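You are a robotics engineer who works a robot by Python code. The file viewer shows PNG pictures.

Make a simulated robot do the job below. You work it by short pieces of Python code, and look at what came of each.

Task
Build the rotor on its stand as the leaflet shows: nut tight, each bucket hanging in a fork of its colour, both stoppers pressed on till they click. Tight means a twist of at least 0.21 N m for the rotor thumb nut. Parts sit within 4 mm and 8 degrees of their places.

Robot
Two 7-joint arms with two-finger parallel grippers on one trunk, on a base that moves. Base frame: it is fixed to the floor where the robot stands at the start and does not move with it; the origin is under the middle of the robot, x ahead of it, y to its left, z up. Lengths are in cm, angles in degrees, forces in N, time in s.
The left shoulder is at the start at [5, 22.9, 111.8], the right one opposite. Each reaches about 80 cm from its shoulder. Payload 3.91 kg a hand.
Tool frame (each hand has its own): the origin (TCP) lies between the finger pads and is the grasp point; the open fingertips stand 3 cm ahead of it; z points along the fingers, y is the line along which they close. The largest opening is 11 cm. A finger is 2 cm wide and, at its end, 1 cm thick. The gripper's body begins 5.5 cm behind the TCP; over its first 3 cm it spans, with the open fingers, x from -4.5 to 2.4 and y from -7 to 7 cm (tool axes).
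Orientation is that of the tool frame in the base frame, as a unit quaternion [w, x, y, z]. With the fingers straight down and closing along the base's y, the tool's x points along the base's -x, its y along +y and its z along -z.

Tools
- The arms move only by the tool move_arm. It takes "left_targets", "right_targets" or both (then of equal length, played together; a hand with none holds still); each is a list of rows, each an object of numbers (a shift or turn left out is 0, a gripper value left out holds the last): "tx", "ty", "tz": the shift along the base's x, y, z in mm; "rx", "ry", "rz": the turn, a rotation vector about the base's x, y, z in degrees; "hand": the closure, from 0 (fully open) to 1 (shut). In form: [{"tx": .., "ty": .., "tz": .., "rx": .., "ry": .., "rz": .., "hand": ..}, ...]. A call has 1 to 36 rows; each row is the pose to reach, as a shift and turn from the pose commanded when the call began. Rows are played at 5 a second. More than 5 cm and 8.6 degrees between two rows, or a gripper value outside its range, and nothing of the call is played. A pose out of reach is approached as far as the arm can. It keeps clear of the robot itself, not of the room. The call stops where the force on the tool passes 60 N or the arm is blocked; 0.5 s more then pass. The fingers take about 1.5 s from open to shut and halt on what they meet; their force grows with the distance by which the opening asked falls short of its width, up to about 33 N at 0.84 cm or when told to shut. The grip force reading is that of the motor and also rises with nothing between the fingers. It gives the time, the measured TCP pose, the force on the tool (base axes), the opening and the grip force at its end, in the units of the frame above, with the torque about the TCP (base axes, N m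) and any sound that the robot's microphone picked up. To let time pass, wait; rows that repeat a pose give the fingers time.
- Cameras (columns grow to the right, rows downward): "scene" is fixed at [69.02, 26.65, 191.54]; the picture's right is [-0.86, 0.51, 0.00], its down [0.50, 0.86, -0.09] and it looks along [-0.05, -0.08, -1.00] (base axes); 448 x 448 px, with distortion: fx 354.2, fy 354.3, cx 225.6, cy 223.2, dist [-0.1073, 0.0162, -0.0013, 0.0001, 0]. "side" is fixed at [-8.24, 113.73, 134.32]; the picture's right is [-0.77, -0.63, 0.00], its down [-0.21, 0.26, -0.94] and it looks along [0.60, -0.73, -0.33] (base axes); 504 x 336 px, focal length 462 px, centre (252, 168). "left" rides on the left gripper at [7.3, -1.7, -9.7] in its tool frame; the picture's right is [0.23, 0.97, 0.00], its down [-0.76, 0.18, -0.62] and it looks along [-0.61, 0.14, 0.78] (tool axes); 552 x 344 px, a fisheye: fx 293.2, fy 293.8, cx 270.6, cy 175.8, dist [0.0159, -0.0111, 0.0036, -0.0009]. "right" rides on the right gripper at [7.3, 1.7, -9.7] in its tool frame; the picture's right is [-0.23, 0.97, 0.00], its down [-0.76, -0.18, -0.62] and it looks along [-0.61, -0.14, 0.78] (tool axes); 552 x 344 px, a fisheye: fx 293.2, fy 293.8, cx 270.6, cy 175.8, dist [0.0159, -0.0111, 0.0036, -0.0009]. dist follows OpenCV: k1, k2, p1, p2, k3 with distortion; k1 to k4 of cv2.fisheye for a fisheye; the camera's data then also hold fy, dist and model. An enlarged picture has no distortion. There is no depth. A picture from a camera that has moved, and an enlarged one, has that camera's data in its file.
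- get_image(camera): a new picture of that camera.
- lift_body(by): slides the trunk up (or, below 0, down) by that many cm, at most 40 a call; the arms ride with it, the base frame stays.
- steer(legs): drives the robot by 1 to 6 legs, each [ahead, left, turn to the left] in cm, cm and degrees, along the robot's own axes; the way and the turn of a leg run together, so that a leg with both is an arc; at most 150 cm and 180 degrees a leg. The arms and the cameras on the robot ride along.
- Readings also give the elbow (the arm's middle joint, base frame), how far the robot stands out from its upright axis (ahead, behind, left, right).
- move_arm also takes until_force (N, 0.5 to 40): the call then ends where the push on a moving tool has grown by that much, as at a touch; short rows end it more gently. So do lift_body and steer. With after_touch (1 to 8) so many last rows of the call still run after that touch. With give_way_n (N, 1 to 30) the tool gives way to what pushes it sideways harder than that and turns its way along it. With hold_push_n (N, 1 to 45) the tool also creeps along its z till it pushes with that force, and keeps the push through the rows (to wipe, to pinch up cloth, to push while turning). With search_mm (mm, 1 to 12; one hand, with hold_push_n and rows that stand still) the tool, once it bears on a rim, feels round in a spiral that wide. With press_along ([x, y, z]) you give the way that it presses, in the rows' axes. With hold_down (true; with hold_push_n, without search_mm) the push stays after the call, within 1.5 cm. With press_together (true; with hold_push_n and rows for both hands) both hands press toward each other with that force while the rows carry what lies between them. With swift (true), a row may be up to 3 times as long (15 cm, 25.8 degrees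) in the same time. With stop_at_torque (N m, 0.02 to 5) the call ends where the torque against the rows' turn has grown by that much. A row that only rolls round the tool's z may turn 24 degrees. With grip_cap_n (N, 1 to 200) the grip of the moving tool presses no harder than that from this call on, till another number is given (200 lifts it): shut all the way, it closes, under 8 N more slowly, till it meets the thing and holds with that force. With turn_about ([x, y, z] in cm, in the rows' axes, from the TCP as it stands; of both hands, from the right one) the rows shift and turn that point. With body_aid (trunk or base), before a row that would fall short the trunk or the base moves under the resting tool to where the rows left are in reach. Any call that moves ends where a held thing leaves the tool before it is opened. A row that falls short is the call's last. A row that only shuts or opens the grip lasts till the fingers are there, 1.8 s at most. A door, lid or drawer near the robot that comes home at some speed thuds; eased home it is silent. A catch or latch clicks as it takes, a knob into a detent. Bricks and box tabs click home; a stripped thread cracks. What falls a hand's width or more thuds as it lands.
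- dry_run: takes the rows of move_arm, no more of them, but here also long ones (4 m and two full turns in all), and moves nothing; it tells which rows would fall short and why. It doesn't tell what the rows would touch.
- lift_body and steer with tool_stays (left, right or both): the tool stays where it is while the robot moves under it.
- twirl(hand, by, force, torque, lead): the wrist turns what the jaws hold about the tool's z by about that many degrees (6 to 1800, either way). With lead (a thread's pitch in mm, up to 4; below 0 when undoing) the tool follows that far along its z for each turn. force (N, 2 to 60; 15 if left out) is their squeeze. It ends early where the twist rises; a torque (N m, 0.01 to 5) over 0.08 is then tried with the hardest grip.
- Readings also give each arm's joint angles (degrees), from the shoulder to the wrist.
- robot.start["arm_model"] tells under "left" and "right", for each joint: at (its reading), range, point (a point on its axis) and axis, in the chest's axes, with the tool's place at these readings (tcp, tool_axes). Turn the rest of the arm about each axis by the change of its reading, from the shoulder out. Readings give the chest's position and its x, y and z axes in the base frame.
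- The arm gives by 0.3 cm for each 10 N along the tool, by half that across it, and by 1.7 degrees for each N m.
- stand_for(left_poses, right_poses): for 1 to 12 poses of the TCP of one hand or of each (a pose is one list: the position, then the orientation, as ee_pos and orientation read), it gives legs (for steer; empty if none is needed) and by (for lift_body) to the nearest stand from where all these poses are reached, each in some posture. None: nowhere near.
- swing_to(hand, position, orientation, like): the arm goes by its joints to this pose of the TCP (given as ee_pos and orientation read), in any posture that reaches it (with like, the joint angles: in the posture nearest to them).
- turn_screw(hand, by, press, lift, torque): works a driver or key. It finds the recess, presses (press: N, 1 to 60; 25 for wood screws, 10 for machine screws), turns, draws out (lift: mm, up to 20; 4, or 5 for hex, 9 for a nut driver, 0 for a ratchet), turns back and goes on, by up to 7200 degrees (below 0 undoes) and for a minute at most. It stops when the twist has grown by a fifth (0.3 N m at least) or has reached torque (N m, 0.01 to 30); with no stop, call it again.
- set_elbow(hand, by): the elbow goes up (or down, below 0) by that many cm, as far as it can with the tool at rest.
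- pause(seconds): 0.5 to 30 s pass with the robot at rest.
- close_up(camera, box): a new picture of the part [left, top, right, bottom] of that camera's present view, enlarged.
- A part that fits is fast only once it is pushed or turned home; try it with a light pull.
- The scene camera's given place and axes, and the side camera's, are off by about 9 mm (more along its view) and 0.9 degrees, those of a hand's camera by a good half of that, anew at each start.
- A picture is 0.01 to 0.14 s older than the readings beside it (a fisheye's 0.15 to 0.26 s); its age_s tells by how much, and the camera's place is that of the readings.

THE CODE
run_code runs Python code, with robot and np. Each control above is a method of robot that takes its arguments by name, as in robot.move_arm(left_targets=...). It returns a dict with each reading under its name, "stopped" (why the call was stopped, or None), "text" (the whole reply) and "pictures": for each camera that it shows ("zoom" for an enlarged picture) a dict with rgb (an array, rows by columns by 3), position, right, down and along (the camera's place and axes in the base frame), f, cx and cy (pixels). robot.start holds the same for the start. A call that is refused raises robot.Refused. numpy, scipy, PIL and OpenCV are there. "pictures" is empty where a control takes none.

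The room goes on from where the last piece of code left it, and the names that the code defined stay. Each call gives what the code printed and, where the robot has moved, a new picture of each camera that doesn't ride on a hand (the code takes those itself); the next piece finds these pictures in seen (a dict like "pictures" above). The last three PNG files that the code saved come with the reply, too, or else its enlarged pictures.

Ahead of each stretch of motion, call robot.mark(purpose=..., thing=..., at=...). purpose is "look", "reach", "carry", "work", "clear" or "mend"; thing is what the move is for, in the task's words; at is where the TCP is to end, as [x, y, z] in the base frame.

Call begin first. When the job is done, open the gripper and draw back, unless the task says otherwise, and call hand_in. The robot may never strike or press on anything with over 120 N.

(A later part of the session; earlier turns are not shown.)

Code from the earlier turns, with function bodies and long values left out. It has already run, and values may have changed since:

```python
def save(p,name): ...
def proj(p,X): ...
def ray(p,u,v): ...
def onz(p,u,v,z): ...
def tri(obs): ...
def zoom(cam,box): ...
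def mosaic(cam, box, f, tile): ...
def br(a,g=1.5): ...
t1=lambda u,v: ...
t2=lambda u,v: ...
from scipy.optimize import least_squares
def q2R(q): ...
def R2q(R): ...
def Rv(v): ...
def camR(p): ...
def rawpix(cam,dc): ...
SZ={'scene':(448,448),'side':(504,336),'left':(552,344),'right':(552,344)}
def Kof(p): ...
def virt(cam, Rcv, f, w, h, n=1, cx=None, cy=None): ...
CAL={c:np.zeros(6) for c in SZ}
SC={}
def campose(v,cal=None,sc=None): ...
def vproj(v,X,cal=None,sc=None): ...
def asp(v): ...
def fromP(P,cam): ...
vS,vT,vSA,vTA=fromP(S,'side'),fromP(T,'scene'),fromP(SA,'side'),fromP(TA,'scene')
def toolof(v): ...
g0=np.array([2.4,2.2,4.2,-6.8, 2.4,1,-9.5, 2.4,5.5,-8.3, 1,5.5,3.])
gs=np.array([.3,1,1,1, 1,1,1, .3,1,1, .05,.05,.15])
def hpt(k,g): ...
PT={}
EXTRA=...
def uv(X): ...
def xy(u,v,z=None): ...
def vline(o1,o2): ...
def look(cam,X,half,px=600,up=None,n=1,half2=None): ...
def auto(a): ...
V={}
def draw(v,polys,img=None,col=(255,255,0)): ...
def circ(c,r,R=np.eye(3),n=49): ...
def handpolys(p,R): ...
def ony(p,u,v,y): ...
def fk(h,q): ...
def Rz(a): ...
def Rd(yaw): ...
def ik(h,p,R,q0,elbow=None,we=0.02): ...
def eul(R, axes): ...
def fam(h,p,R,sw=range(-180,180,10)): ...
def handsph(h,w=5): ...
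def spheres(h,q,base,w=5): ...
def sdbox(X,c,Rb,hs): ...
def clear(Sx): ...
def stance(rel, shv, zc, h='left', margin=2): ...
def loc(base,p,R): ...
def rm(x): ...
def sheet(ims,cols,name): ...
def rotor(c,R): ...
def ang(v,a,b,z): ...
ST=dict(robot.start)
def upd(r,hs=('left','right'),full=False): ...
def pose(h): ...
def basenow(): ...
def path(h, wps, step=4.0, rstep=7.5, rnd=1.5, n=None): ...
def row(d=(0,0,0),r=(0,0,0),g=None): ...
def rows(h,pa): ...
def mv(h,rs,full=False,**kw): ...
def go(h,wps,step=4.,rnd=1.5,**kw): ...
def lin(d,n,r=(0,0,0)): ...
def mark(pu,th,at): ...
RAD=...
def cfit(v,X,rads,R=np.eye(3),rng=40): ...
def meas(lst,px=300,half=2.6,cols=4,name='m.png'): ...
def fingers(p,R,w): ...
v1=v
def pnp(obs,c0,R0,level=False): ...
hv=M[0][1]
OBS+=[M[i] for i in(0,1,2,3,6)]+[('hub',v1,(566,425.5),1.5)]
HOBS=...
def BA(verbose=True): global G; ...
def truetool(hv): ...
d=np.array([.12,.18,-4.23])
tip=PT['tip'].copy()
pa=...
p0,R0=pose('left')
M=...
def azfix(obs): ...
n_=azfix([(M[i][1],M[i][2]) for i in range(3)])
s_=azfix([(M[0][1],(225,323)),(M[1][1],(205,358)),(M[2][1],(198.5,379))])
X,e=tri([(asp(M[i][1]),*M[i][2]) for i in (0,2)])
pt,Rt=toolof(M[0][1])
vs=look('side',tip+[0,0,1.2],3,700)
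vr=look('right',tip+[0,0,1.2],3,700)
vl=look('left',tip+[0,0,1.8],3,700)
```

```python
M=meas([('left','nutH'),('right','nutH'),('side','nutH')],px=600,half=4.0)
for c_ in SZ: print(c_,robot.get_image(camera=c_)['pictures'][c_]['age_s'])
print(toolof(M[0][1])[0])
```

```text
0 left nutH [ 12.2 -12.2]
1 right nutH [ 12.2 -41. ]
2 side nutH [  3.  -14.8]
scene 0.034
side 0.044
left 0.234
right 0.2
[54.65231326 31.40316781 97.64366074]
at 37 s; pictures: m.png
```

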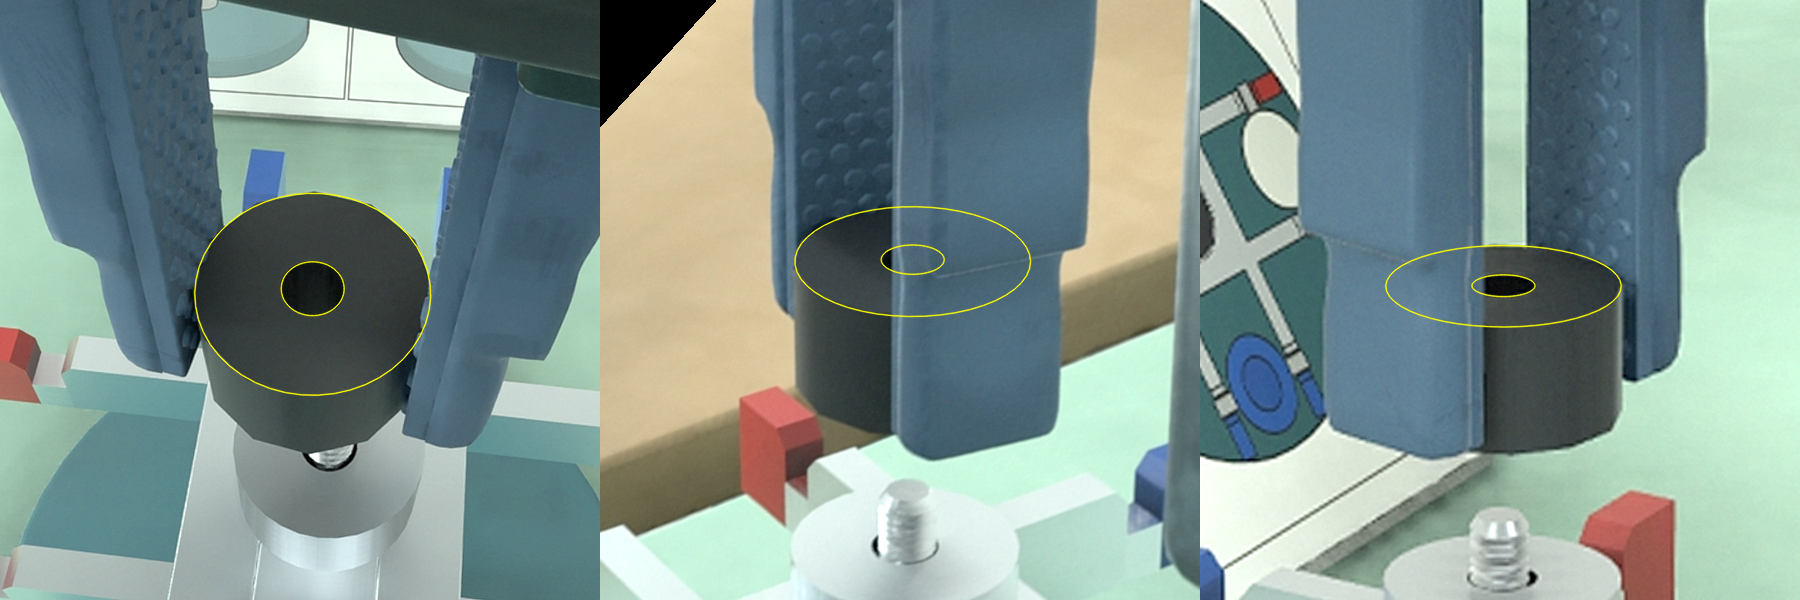

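```python
upd(robot.pause(seconds=0.5),('left',))
M=meas([('left','nutH'),('right','nutH'),('side','nutH')],px=600,half=4.0);print(toolof(M[0][1])[0])
```

```text
t 37.7 stopped None base [17.71, 22.17, -0.1] chest [17.51, 22.33, 111.82] {'left_mean force': [-0.14, 0.24, -0.2], 'right_mean force': [-0.16, -0.25, -0.27]}
  left [54.58, 31.6, 97.58] yaw -3.3 z [-0.004  0.002 -1.   ] F [-0.2, -0.4, -0.3] T [-0.03, -0.01, 0.03] w 3.0 32.6 q [105.7, 33.6, -97.8, 117.0, 102.2, -85.2, 78.5]
0 left nutH [  0.4 -15.2]
1 right nutH [ 13.2 -14.2]
2 side nutH [ -0.  -14.6]
[54.64093552 31.558218   97.67957075]
at 38 s; pictures: scene, side, m.png
```

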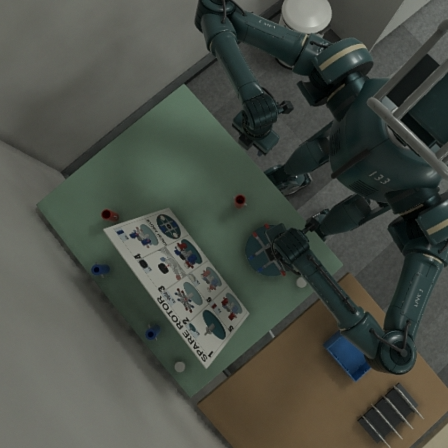

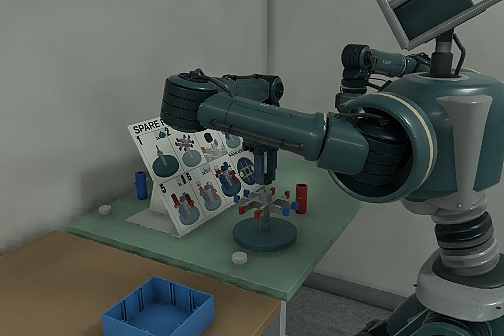

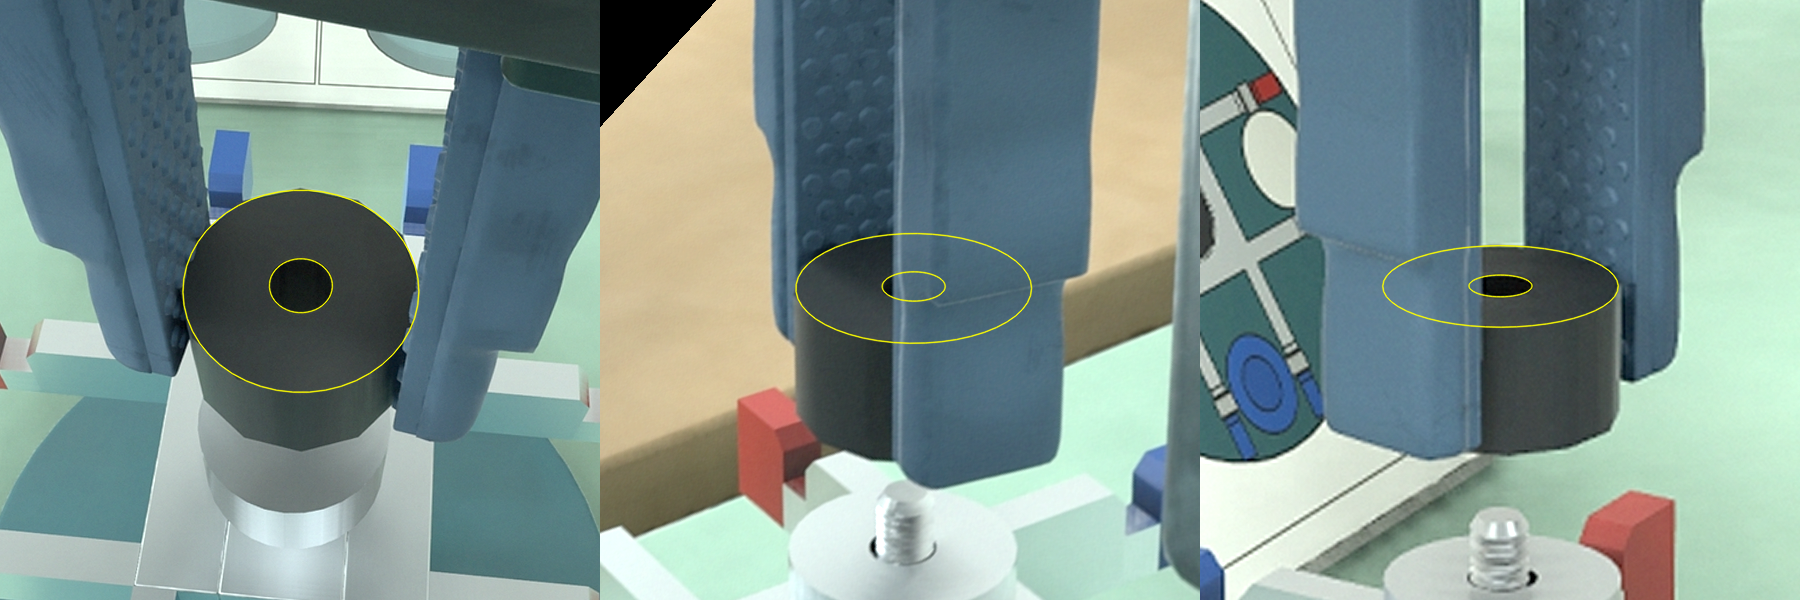

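```python
zs=[.3,.65,1.0,1.25,1.4,1.5,1.6,1.7,1.8,1.9,2.0,2.1]
mv('left',[row(np.r_[np.array([-.07,.11])*min(1,(i+1)/2),-z],(-.1,-.2,0)) for i,z in enumerate(zs)],until_force=2.5)
vs=look('side',tip+[0,0,.5],3,700);vl=look('left',tip+[0,0,1.3],3,700);sheet([vs,vl],2,'a.png')
```

```text
t 40.3 stopped stopped in row 11 (left hand): the force on the tool changed by as much as was asked; the commanded pose now lies on the row's line, as far along as the tool got base [17.71, 22.17, -0.1] chest [17.51, 22.31, 111.82] {"left joints allow a turn about the tool's z of": [250.0, -90.0], 'stopped in row 11 (left hand)': "the force on the tool changed by as much as was asked; the commanded pose now lies on the row's line, as far along as the tool got"}
  left [54.53, 31.49, 95.76] yaw -3.2 z [ 0.004 -0.002 -1.   ] F [-0.9, -2.3, 1.6] T [-0.03, 0.04, -0.01] w 3.0 32.7 q [103.8, 34.0, -99.2, 118.0, 99.2, -83.4, 79.1]
at 40 s; pictures: scene, side, a.png
```

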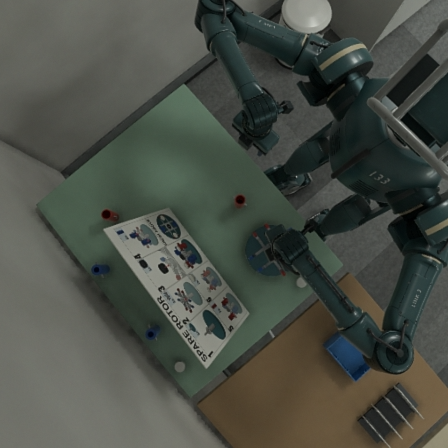

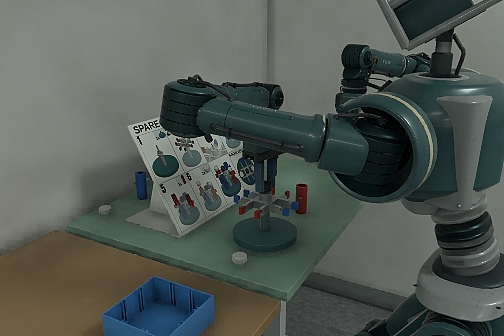

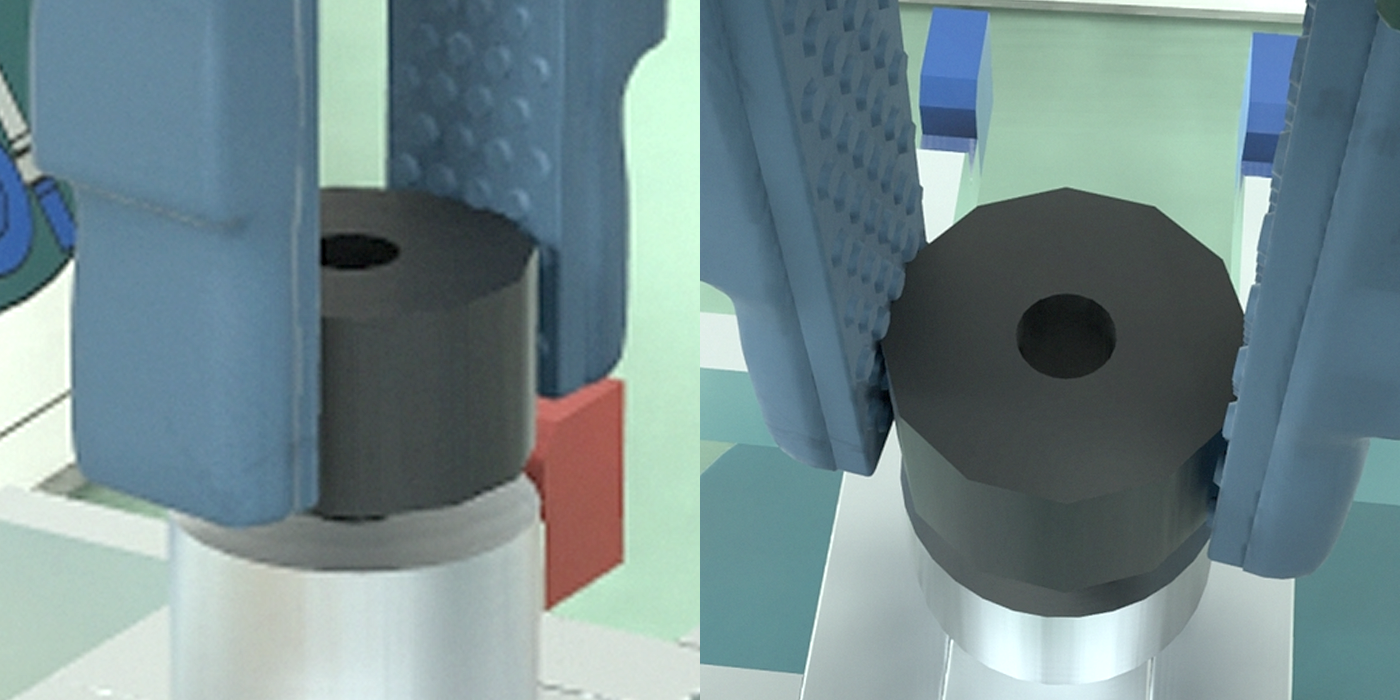

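```python
mark('work','rotor thumb nut',[tip[0],tip[1],95.3])
r=robot.twirl(hand='left',by=720,force=15,torque=0.08,lead=1.25);upd(r,('left',));print(r['text'].splitlines()[-3:])
vs2=look('side',tip+[0,0,.5],3,700);vt=look('scene',PT['collar'],9,700);sheet([vs2,draw(vt,rotor(PT['collar'],Rz(95.9)))],2,'a.png')
```

```text
t 66.0 stopped None base [17.71, 22.17, -0.1] chest [17.36, 22.28, 111.68] {'left_mean force': [-0.12, 0.04, 0.16], 'right_mean force': [-0.06, -0.26, 0.13], 'fingers rolled': 720.0, 'strokes': 5}
  left [54.5, 31.62, 95.55] yaw 176.2 z [-0.004 -0.01  -1.   ] F [0.7, -0.8, 0.3] T [-0.02, 0.0, 0.01] w 4.64 0.2 q [77.5, 32.3, -70.5, 118.0, 86.6, -105.5, -100.5]
['chest axes: [[1.0, 0.0014, 0.0], [-0.0014, 1.0, 0.0], [0.0, 0.0, 1.0]]', 'fingers rolled: 720.0', 'strokes: 5']
at 66 s; pictures: scene, side, a.png
```

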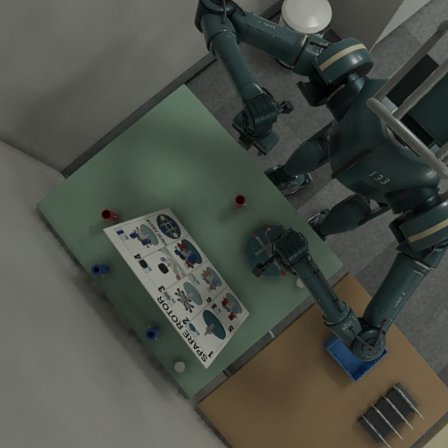

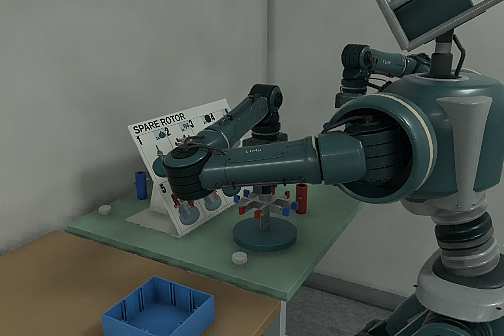

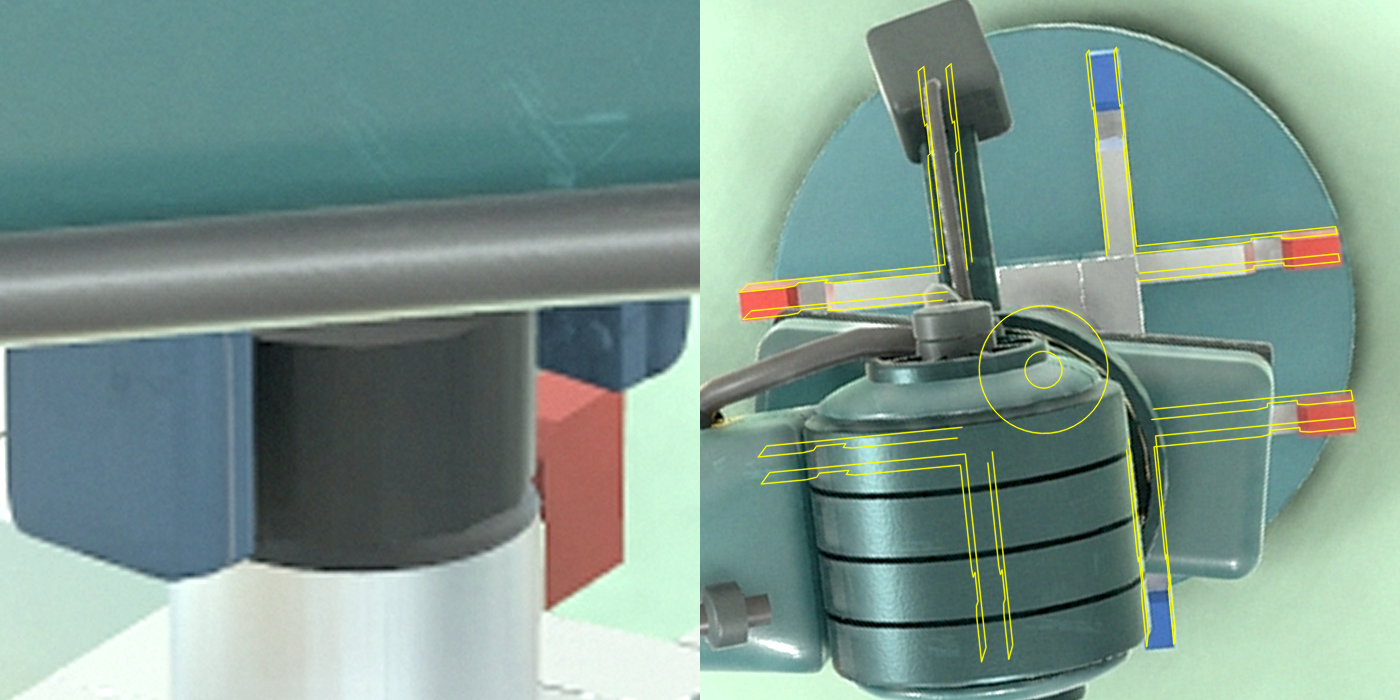

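```python
r=robot.twirl(hand='left',by=900,force=15,torque=0.08,lead=1.25);upd(r,('left',));print(r['text'].splitlines()[-4:])
vs2=look('side',tip+[0,0,.5],3,600);vr=look('right',tip+[0,0,.5],3,600);vt=look('scene',PT['collar'],9,600);sheet([vs2,vr,draw(vt,rotor(PT['collar'],Rz(95.9)))],3,'a.png')
```

```text
t 101.3 stopped the twist at the wrist rose to the torque asked for base [17.71, 22.17, -0.1] chest [17.36, 22.28, 111.68] {'left_mean force': [0.01, 0.31, 0.01], 'right_mean force': [0.09, 0.03, -0.05], 'fingers rolled': 720.0, 'strokes': 6}
  left [54.57, 31.63, 95.48] yaw -123.4 z [-0.013 -0.014 -1.   ] F [-0.9, 0.0, -1.1] T [0.05, -0.01, 0.02] w 4.77 0.0 q [70.8, 29.9, -63.4, 117.4, 83.1, -111.5, -41.1]
['chest axes: [[1.0, 0.0014, 0.0], [-0.0014, 1.0, 0.0], [0.0, 0.0, 1.0]]', 'fingers rolled: 720.0', 'strokes: 6', 'stopped: the twist at the wrist rose to the torque asked for']
at 101 s; pictures: scene, side, a.png
```

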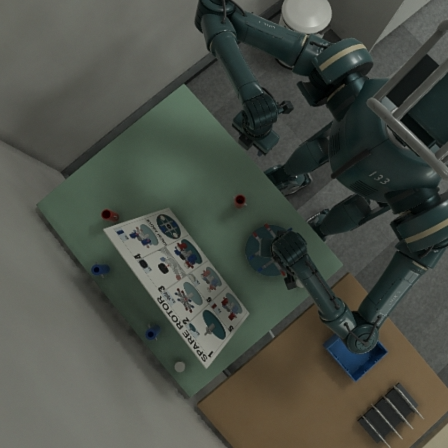

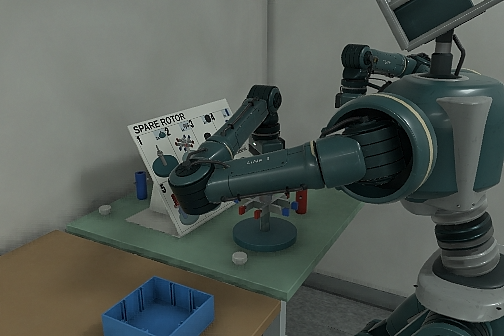

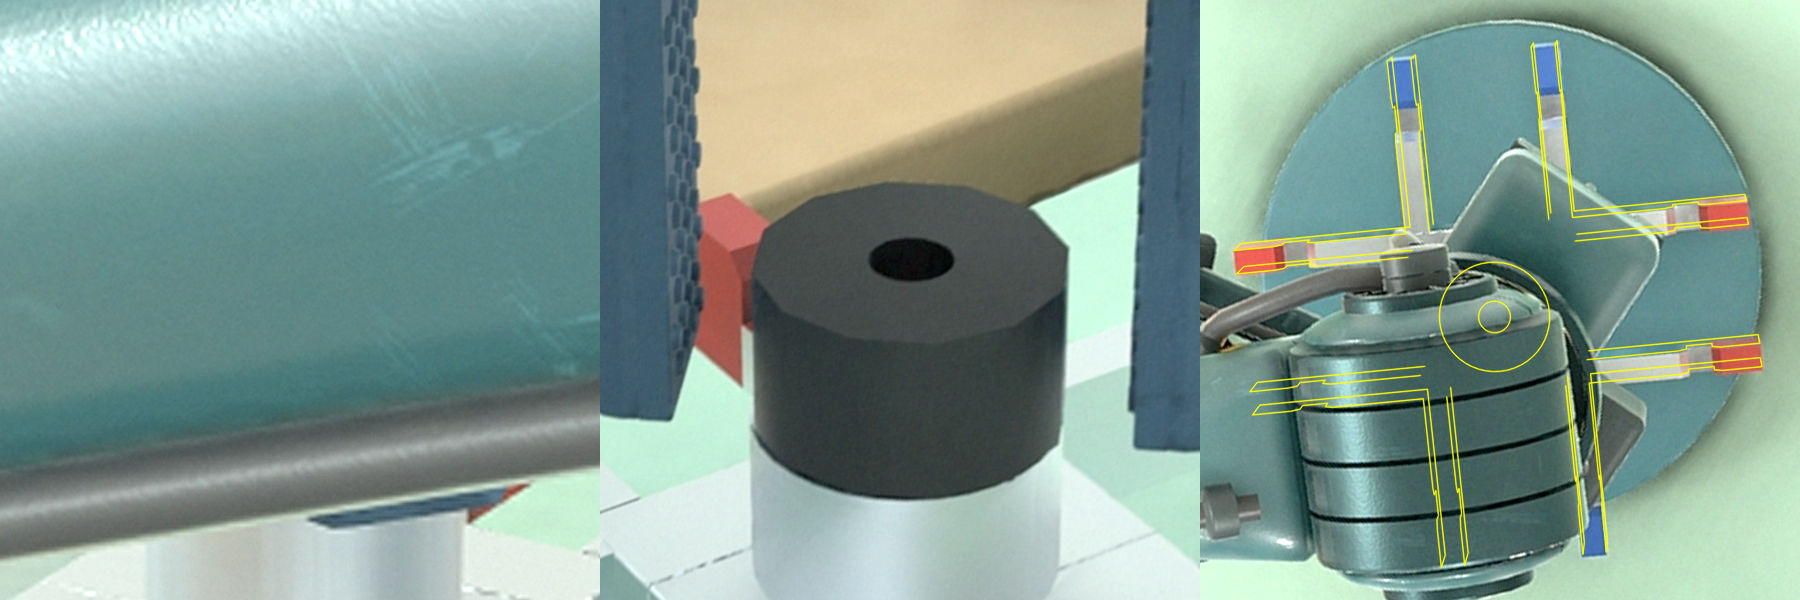

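```python
mv('left',[row(g=1),row(g=1)])
mv('left',lin((0,0,0),12,(0,0,-24)),stop_at_torque=0.35)
vr=look('right',tip+[0,0,.5],3,600);vt=look('scene',PT['collar'],9,600);sheet([vr,draw(vt,rotor(PT['collar'],Rz(95.9)))],2,'a.png')
```

```text
t 102.3 stopped None base [17.71, 22.17, -0.1] chest [17.36, 22.28, 111.68] {'left_mean force': [-0.22, 0.12, 0.06], 'right_mean force': [-0.14, 0.18, -0.21], "left joints allow a turn about the tool's z of": [130.0, -210.0]}
  left [54.56, 31.64, 95.48] yaw -123.4 z [-0.014 -0.012 -1.   ] F [-0.5, 0.7, -0.3] T [-0.04, 0.01, 0.04] w 3.0 32.9 q [70.8, 29.9, -63.4, 117.4, 83.1, -111.5, -41.1]
t 105.8 stopped stopped in row 7 (left hand): the torque grew by the amount asked; the commanded pose is now the measured one base [17.71, 22.17, -0.1] chest [17.36, 22.28, 111.7] {"left joints allow a turn about the tool's z of": [120.0, -220.0], 'stopped in row 7 (left hand)': 'the torque grew by the amount asked; the commanded pose is now the measured one'}
  left [54.57, 31.63, 95.48] yaw -135.2 z [-0.014 -0.008 -1.   ] F [2.0, -0.6, 0.1] T [0.24, 0.07, -0.14] w 3.0 33.1 q [79.4, 32.7, -73.1, 117.2, 88.0, -103.6, -52.2]
at 106 s; pictures: scene, side, a.png
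```

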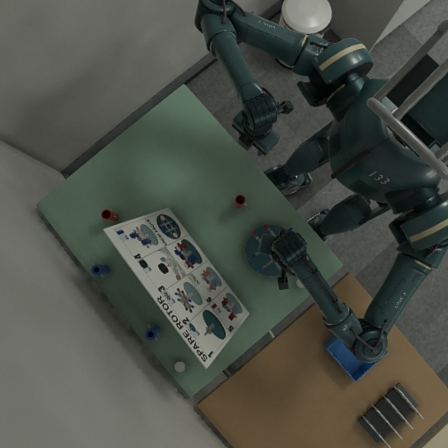

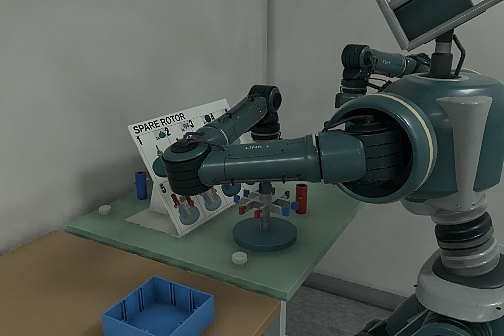

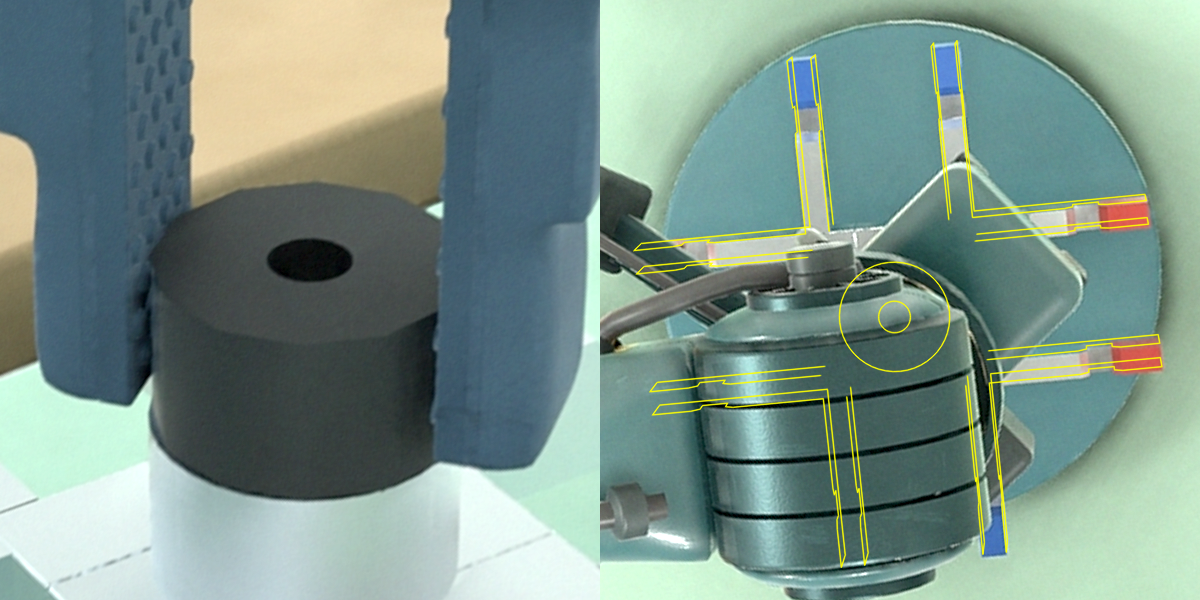

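```python
mv('left',lin((0,0,0),3,(0,0,-2)))
print(ST['text'].splitlines()[-3:])
```

```text
t 106.6 stopped None base [17.71, 22.17, -0.1] chest [17.54, 22.31, 111.66] {"left joints allow a turn about the tool's z of": [110.0, -220.0]}
  left [54.57, 31.63, 95.48] yaw -136.1 z [-0.016 -0.009 -1.   ] F [-1.0, -0.1, 0.3] T [-0.11, -0.08, 0.4] w 3.0 32.5 q [82.8, 33.5, -76.6, 117.2, 89.9, -100.7, -53.0]
['stands out: [43.5, 29.5, 44.7, 53.4]', 'chest position: [17.54, 22.31, 111.66]', 'chest axes: [[1.0, 0.0014, 0.0], [-0.0014, 1.0, 0.0], [0.0, 0.0, 1.0]]']
at 107 s; pictures: scene, side
```

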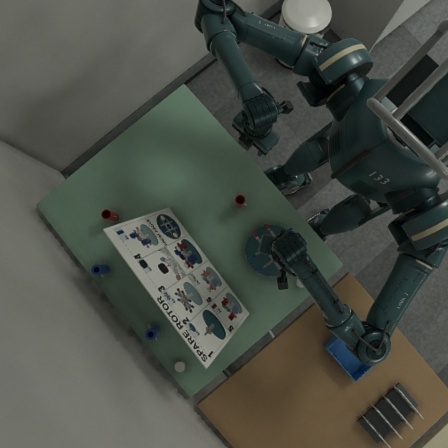

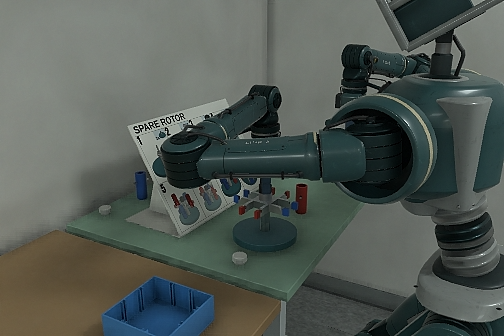

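```python
mark('clear','rotor thumb nut',[tip[0],tip[1],111])
mv('left',[row(g=1-5.2/11)])
upd(robot.lift_body(by=15.5))
vb=look('side',[17,22,75],28,1000,n=2);vt=look('scene',[22,22,75],28,1000,n=2)
b=basenow()
def ring(pts,z): return np.array([np.r_[b[0][:2],0]+Rz(b[1])@[x,y,z] for x,y in pts+pts[:1]])
hull=[(3,18.3),(4.5,13),(4.5,-13),(3,-18.3),(-14,-19),(-14,19)]
sheet([draw(vb,[ring(hull,80),ring(hull,77)])],1,'a.png');sheet([draw(vt,[ring(hull,80),ring(hull,77)])],1,'b.png')
```

```text
t 107.4 stopped None base [17.71, 22.17, -0.1] chest [17.54, 22.31, 111.68] {'left_mean force': [-0.02, 0.21, 0.1], 'right_mean force': [0.21, -0.09, -0.1], "left joints allow a turn about the tool's z of": [110.0, -220.0]}
  left [54.57, 31.63, 95.48] yaw -136.6 z [-0.015 -0.006 -1.   ] F [0.8, 0.4, 0.5] T [0.02, 0.0, 0.01] w 5.2 0.1 q [82.8, 33.4, -76.6, 117.2, 89.8, -100.8, -53.5]
t 109.8 stopped None base [17.71, 22.17, -0.1] chest [17.54, 22.37, 127.04] {}
  left [54.6, 31.66, 110.84] yaw -136.6 z [-0.015 -0.006 -1.   ] F [0.3, 0.1, 0.0] T [0.02, 0.01, 0.03] w 5.2 0.0 q [83.0, 33.6, -77.0, 117.2, 89.9, -100.4, -53.6]
  right [46.94, 4.16, 118.44] yaw 16.9 z [ 0.001 -0.006 -1.   ] F [-0.1, -1.0, 0.7] T [0.01, -0.02, -0.01] w 5.19 0.0 q [101.5, 54.8, -77.8, 135.4, -69.7, 100.4, -113.7]
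at 110 s; pictures: scene, side, a.png, b.png
```

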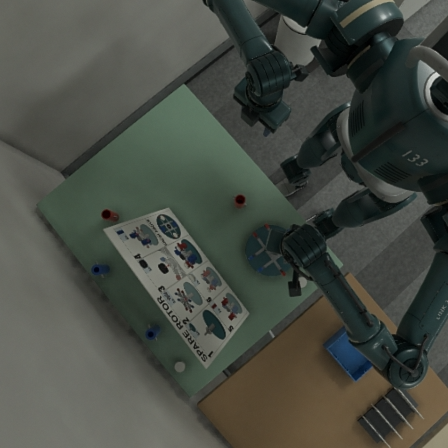

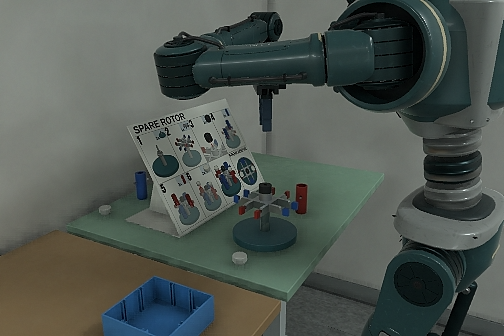

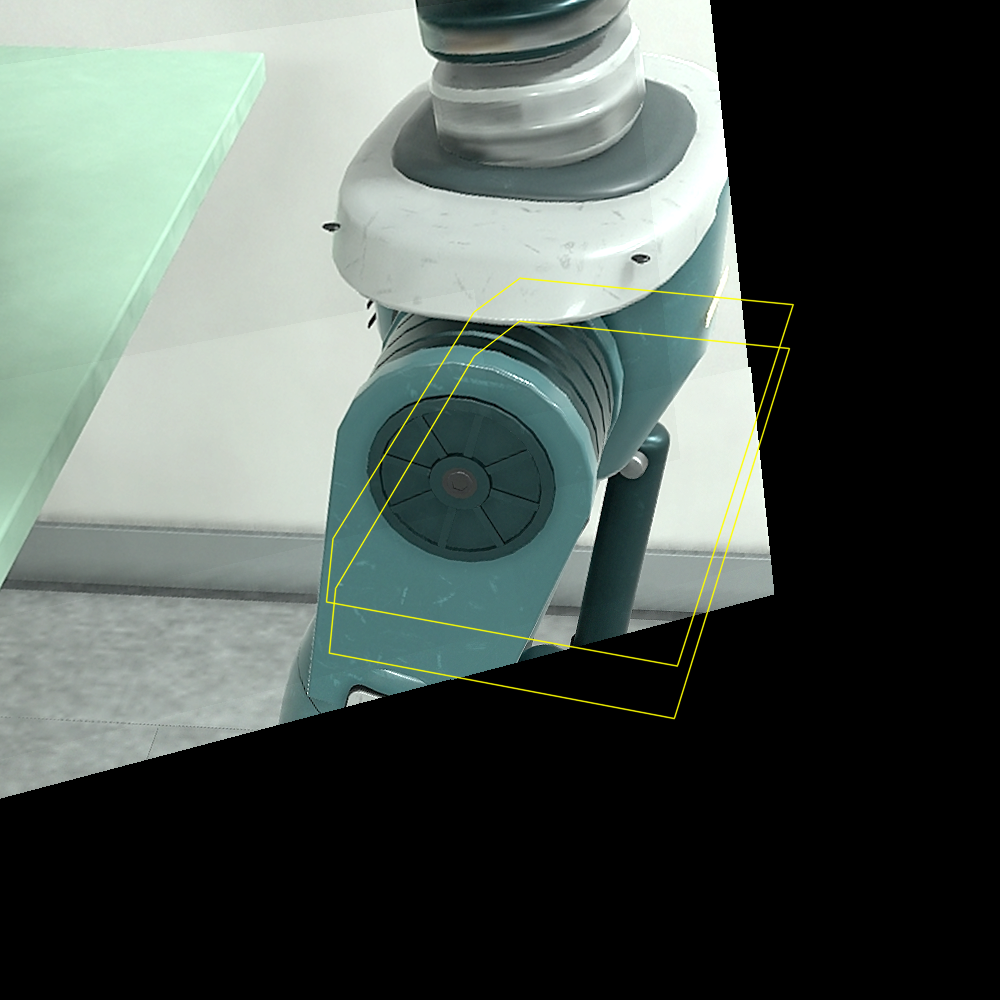

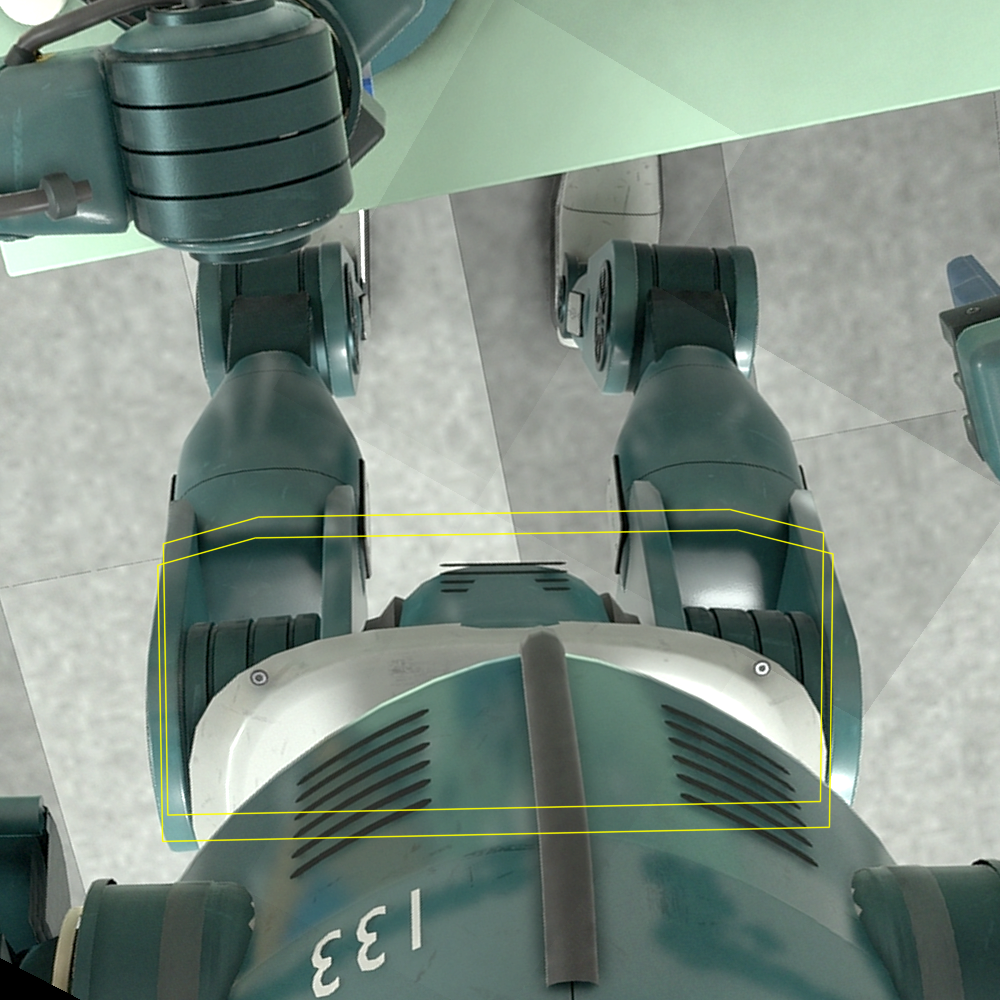

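```python
O=PT['tabNL'][:2].copy();eu=PT['tabFL'][:2]-O;eu/=np.linalg.norm(eu);ev=np.array([-eu[1],eu[0]]);TH=np.degrees(np.arctan2(eu[1],eu[0]))
PT['blue2']=onz(asp(V['blue2T']),278,194,87.94);PT['red2']=onz(asp(V['red2T']),301,210,87.94)
print(TH,[(k,PT[k].round(2),uv(PT[k]).round(1)) for k in('blue1','blue2','red2','tabNR','lfTL','lfTR')])
print('corner',uv(vline((asp(vSA),(804,100)),(asp(vTA),(8,456)))))
C=PT['collar'].copy()
FK={k:C+Rz(95.9+a)@[5.8,0,3.8] for k,a in[('redL',0),('blueN',90),('redR',180),('blueF',270)]}
for rel in(-45,-55):
  for sv in(-33,-36,-39,-42):
    b=stance(rel,sv,127,margin=2.7);s=b[0]+Rz(b[1])@[5,22.9,0]
    print(rel,sv,uv(s).round(1),{k:round(float(np.linalg.norm(PT[k]+[0,0,20.3]-s)),1) for k in('blue1','blue2','red2')},{k:[round(float(np.linalg.norm(FK[k]+[0,0,20.3+dz]-s)),1) for dz in(0,8)] for k in FK})
```

```text
10.390837116206669 [('blue1', array([98.06, 34.89, 87.94]), array([ 58.1, -23.3,  87.9])), ('blue2', array([102.95,  10.55,  87.94]), array([ 58.5, -48.1,  87.9])), ('red2', array([92.51, -2.52, 87.94]), array([ 45.9, -59.1,  87.9])), ('tabNR', array([ 50.99, -30.92,  79.86]), array([ -0.1, -79.5,  79.9])), ('lfTL', array([ 85.09,  47.06, 106.46]), array([ 47.5,  -9. , 106.5])), ('lfTR', array([ 90.56,   5.48, 106.45]), array([ 45.4, -50.8, 106.4]))]
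corner [  66.53556065 -122.21970625]
-45 -33 [  2. -33. 127.] {'blue1': 60.0, 'blue2': 61.4, 'red2': 54.4} {'redL': [28.1, 24.9], 'blueN': [21.8, 17.6], 'redR': [20.8, 16.3], 'blueF': [27.3, 24.0]}
-45 -36 [  2. -36. 127.] {'blue1': 60.5, 'blue2': 60.8, 'red2': 53.0} {'redL': [30.3, 27.4], 'blueN': [24.0, 20.2], 'redR': [22.2, 18.0], 'blueF': [28.9, 25.9]}
-45 -39 [  2. -39. 127.] {'blue1': 61.2, 'blue2': 60.3, 'red2': 51.8} {'redL': [32.6, 30.0], 'blueN': [26.3, 22.8], 'redR': [23.9, 20.1], 'blueF': [30.8, 27.9]}
-45 -42 [  2. -42. 127.] {'blue1': 62.1, 'blue2': 59.9, 'red2': 50.7} {'redL': [35.1, 32.6], 'blueN': [28.7, 25.6], 'redR': [25.8, 22.4], 'blueF': [32.8, 30.1]}
-55 -33 [  2.2 -33.  127. ] {'blue1': 59.7, 'blue2': 61.2, 'red2': 54.2} {'redL': [27.9, 24.8], 'blueN': [21.7, 17.5], 'redR': [20.7, 16.1], 'blueF': [27.1, 23.8]}
-55 -36 [  2.2 -36.  127. ] {'blue1': 60.3, 'blue2': 60.5, 'red2': 52.8} {'redL': [30.2, 27.3], 'blueN': [23.9, 20.1], 'redR': [22.1, 17.9], 'blueF': [28.8, 25.7]}
-55 -39 [  2.2 -39.  127. ] {'blue1': 61.0, 'blue2': 60.0, 'red2': 51.6} {'redL': [32.5, 29.8], 'blueN': [26.2, 22.8], 'redR': [23.8, 19.9], 'blueF': [30.6, 27.7]}
-55 -42 [  2.2 -42.  127. ] {'blue1': 61.8, 'blue2': 59.6, 'red2': 50.5} {'redL': [35.0, 32.5], 'blueN': [28.6, 25.5], 'redR': [25.7, 22.2], 'blueF': [32.6, 30.0]}
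at 110 s; pictures: none, as the robot has not moved
```

```python
HULL=[(3.5,18.3),(3.5,-18.3),(4.5,13),(4.5,-13),(-10,19),(-10,-19)]
def stance(rel,shv,zc,h='left',margin=2):
    Rr=Rz(rel)[:2,:2];d=max((Rr@np.array(c))[0] for c in HULL)+margin
    s=Rr@np.array([5,22.9 if h=='left' else -22.9]);return xy(-d,shv-s[1],zc),TH+rel
def legto(b):
    c,hd=basenow();d=(Rz(-hd)@(b[0]-c))[:2];th=np.radians(b[1]-hd)
    Vm=lambda t: np.eye(2) if abs(t)<1e-6 else np.array([[np.sin(t),np.cos(t)-1],[1-np.cos(t),np.sin(t)]])/t
    w=np.linalg.solve(Vm(th),d)
    m=max(uv(c+Rz(hd)@np.r_[Vm(th*s)@w*s,0]+Rz(hd+np.degrees(th)*s)@[*k,0])[0] for s in np.linspace(0,1,21) for k in HULL)
    print('leg',w.round(1),np.degrees(th).round(1),'hip to table',round(-m,1));return [float(w[0]),float(w[1]),float(np.degrees(th))]
mark('reach','blue bucket',PT['blue1']+[0,0,1.3])
upd(robot.steer(legs=[legto(stance(-50,-27,127,margin=7.5))]),('left',))
b=basenow();print(uv(b[0]),b[1]-TH,uv(stance(-50,-27,127,margin=7.5)[0]))
assert ST['stopped'] is None and abs(b[1]-TH+50)<3
l=legto(stance(b[1]-TH,-27,127,margin=2.3));l[2]=0
upd(robot.steer(legs=[l]))
b=basenow();print(uv(b[0]),b[1]-TH,uv(b[0]+Rz(b[1])@[5,22.9,0]))
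```

```text
leg [  8.3 -15. ] -39.7 hip to table 7.5
t 114.2 stopped stopped in leg 1: the robot was blocked (the scanner: something stands in the base's way); the commanded pose is now the measured one base [19.28, 17.83, -11.3] chest [19.57, 17.79, 127.17] {'stops so far': 1, 'stopped in leg 1': "the robot was blocked (the scanner: something stands in the base's way); the commanded pose is now the measured one"}
  left [57.68, 19.69, 110.85] yaw -147.8 z [-0.018 -0.003 -1.   ] F [-0.3, 0.5, 0.1] T [0.02, -0.01, 0.01] w 5.2 0.0 q [83.1, 33.6, -77.0, 117.2, 90.0, -100.5, -53.6]
[-22.21158141 -25.92846359 127.17      ] -21.670431179482357 [-23.76836994 -37.88961405 127.        ]
Traceback (most recent call last):
  File "code42", line 15, in <module>
    assert ST['stopped'] is None and abs(b[1]-TH+50)<3
           ^^^^^^^^^^^^^^^^^^^^^^^^^^^^^^^^^^^^^^^^^^^
AssertionError
at 114 s; pictures: scene, side
```

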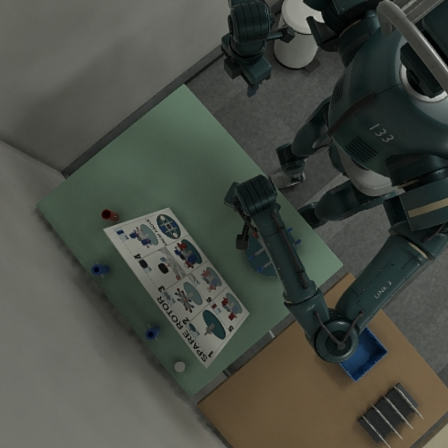

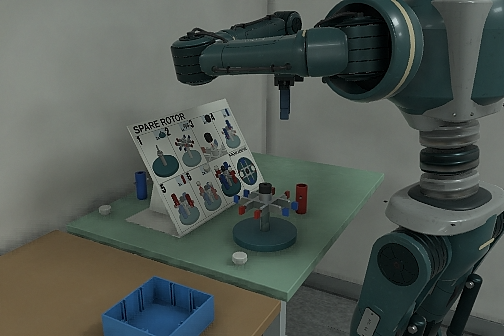

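```python
print(ST['stands out'])
def after(legs):
    x,y,hd=ST['robot x, y, heading'];c=np.array([x,y,0.])
    for a,l,t in legs:
        th=np.radians(t);Vm=np.eye(2) if abs(th)<1e-6 else np.array([[np.sin(th),np.cos(th)-1],[1-np.cos(th),np.sin(th)]])/th
        c=c+Rz(hd)@np.r_[Vm@[a,l],0];hd+=t
    return uv(c)[:2].round(1),round(hd-TH,1)
def sf(h,p,R):
    r=robot.stand_for(**{h+'_poses':[list(map(float,p))+R2q(R)]});return (r['legs'],r['by'],after(r['legs'])) if r['legs'] is not None else None
for k,dz in(('blue1',1.3),('blue2',1.3),('red2',1.3),('st2',1.9)):
    for h in('left','right'): print(k,h,sf(h,PT[k]+[0,0,dz],Rd(TH)))
for p_ in([-100,30,100],[-130,30,100],[0,150,100]): print(p_,sf('left',p_,Rd(0)))
vl=virt('left',np.eye(3),400,1100,600,n=2,cy=350);vr=virt('right',np.eye(3),400,1100,600,n=2,cy=350);sheet([vl,vr],1,'a.png')
vt=look('scene',[28,22,55],35,900,n=2);sheet([vt],1,'b.png')
```

```text
[43.6, 29.5, 44.7, 53.4]
blue1 left ([[0.0, 0.0, -60.0]], -20.0, (array([-22.5, -25.8]), np.float64(-81.7)))
blue1 right ([[0.0, 0.0, 90.0]], -20.0, (array([-22.5, -25.8]), np.float64(68.3)))
blue2 left ([[7.5, -15.0, 0.0], [0.0, 0.0, -60.0]], -20.0, (array([-21.1, -42.5]), np.float64(-81.7)))
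blue2 right ([[7.5, -15.0, 0.0], [0.0, 0.0, 90.0]], -20.0, (array([-21.1, -42.5]), np.float64(68.3)))
red2 left ([[7.5, -15.0, 0.0], [0.0, 0.0, -60.0]], -10.0, (array([-21.1, -42.5]), np.float64(-81.7)))
red2 right ([[7.5, -15.0, 0.0], [0.0, 0.0, 60.0]], -20.0, (array([-21.1, -42.5]), np.float64(38.3)))
st2 left None
st2 right None
[-100, 30, 100] ([[-82.5, -15.0, 0.0]], 0.0, (array([-104.7,   -9.3]), np.float64(-21.7)))
[-130, 30, 100] ([[-112.5, -22.5, 0.0]], 0.0, (array([-135.3,   -5.2]), np.float64(-21.7)))
[0, 150, 100] ([[-30.0, 60.0, 0.0]], 0.0, (array([-28.2,  41. ]), np.float64(-21.7)))
at 114 s; pictures: scene, side, a.png, b.png
```

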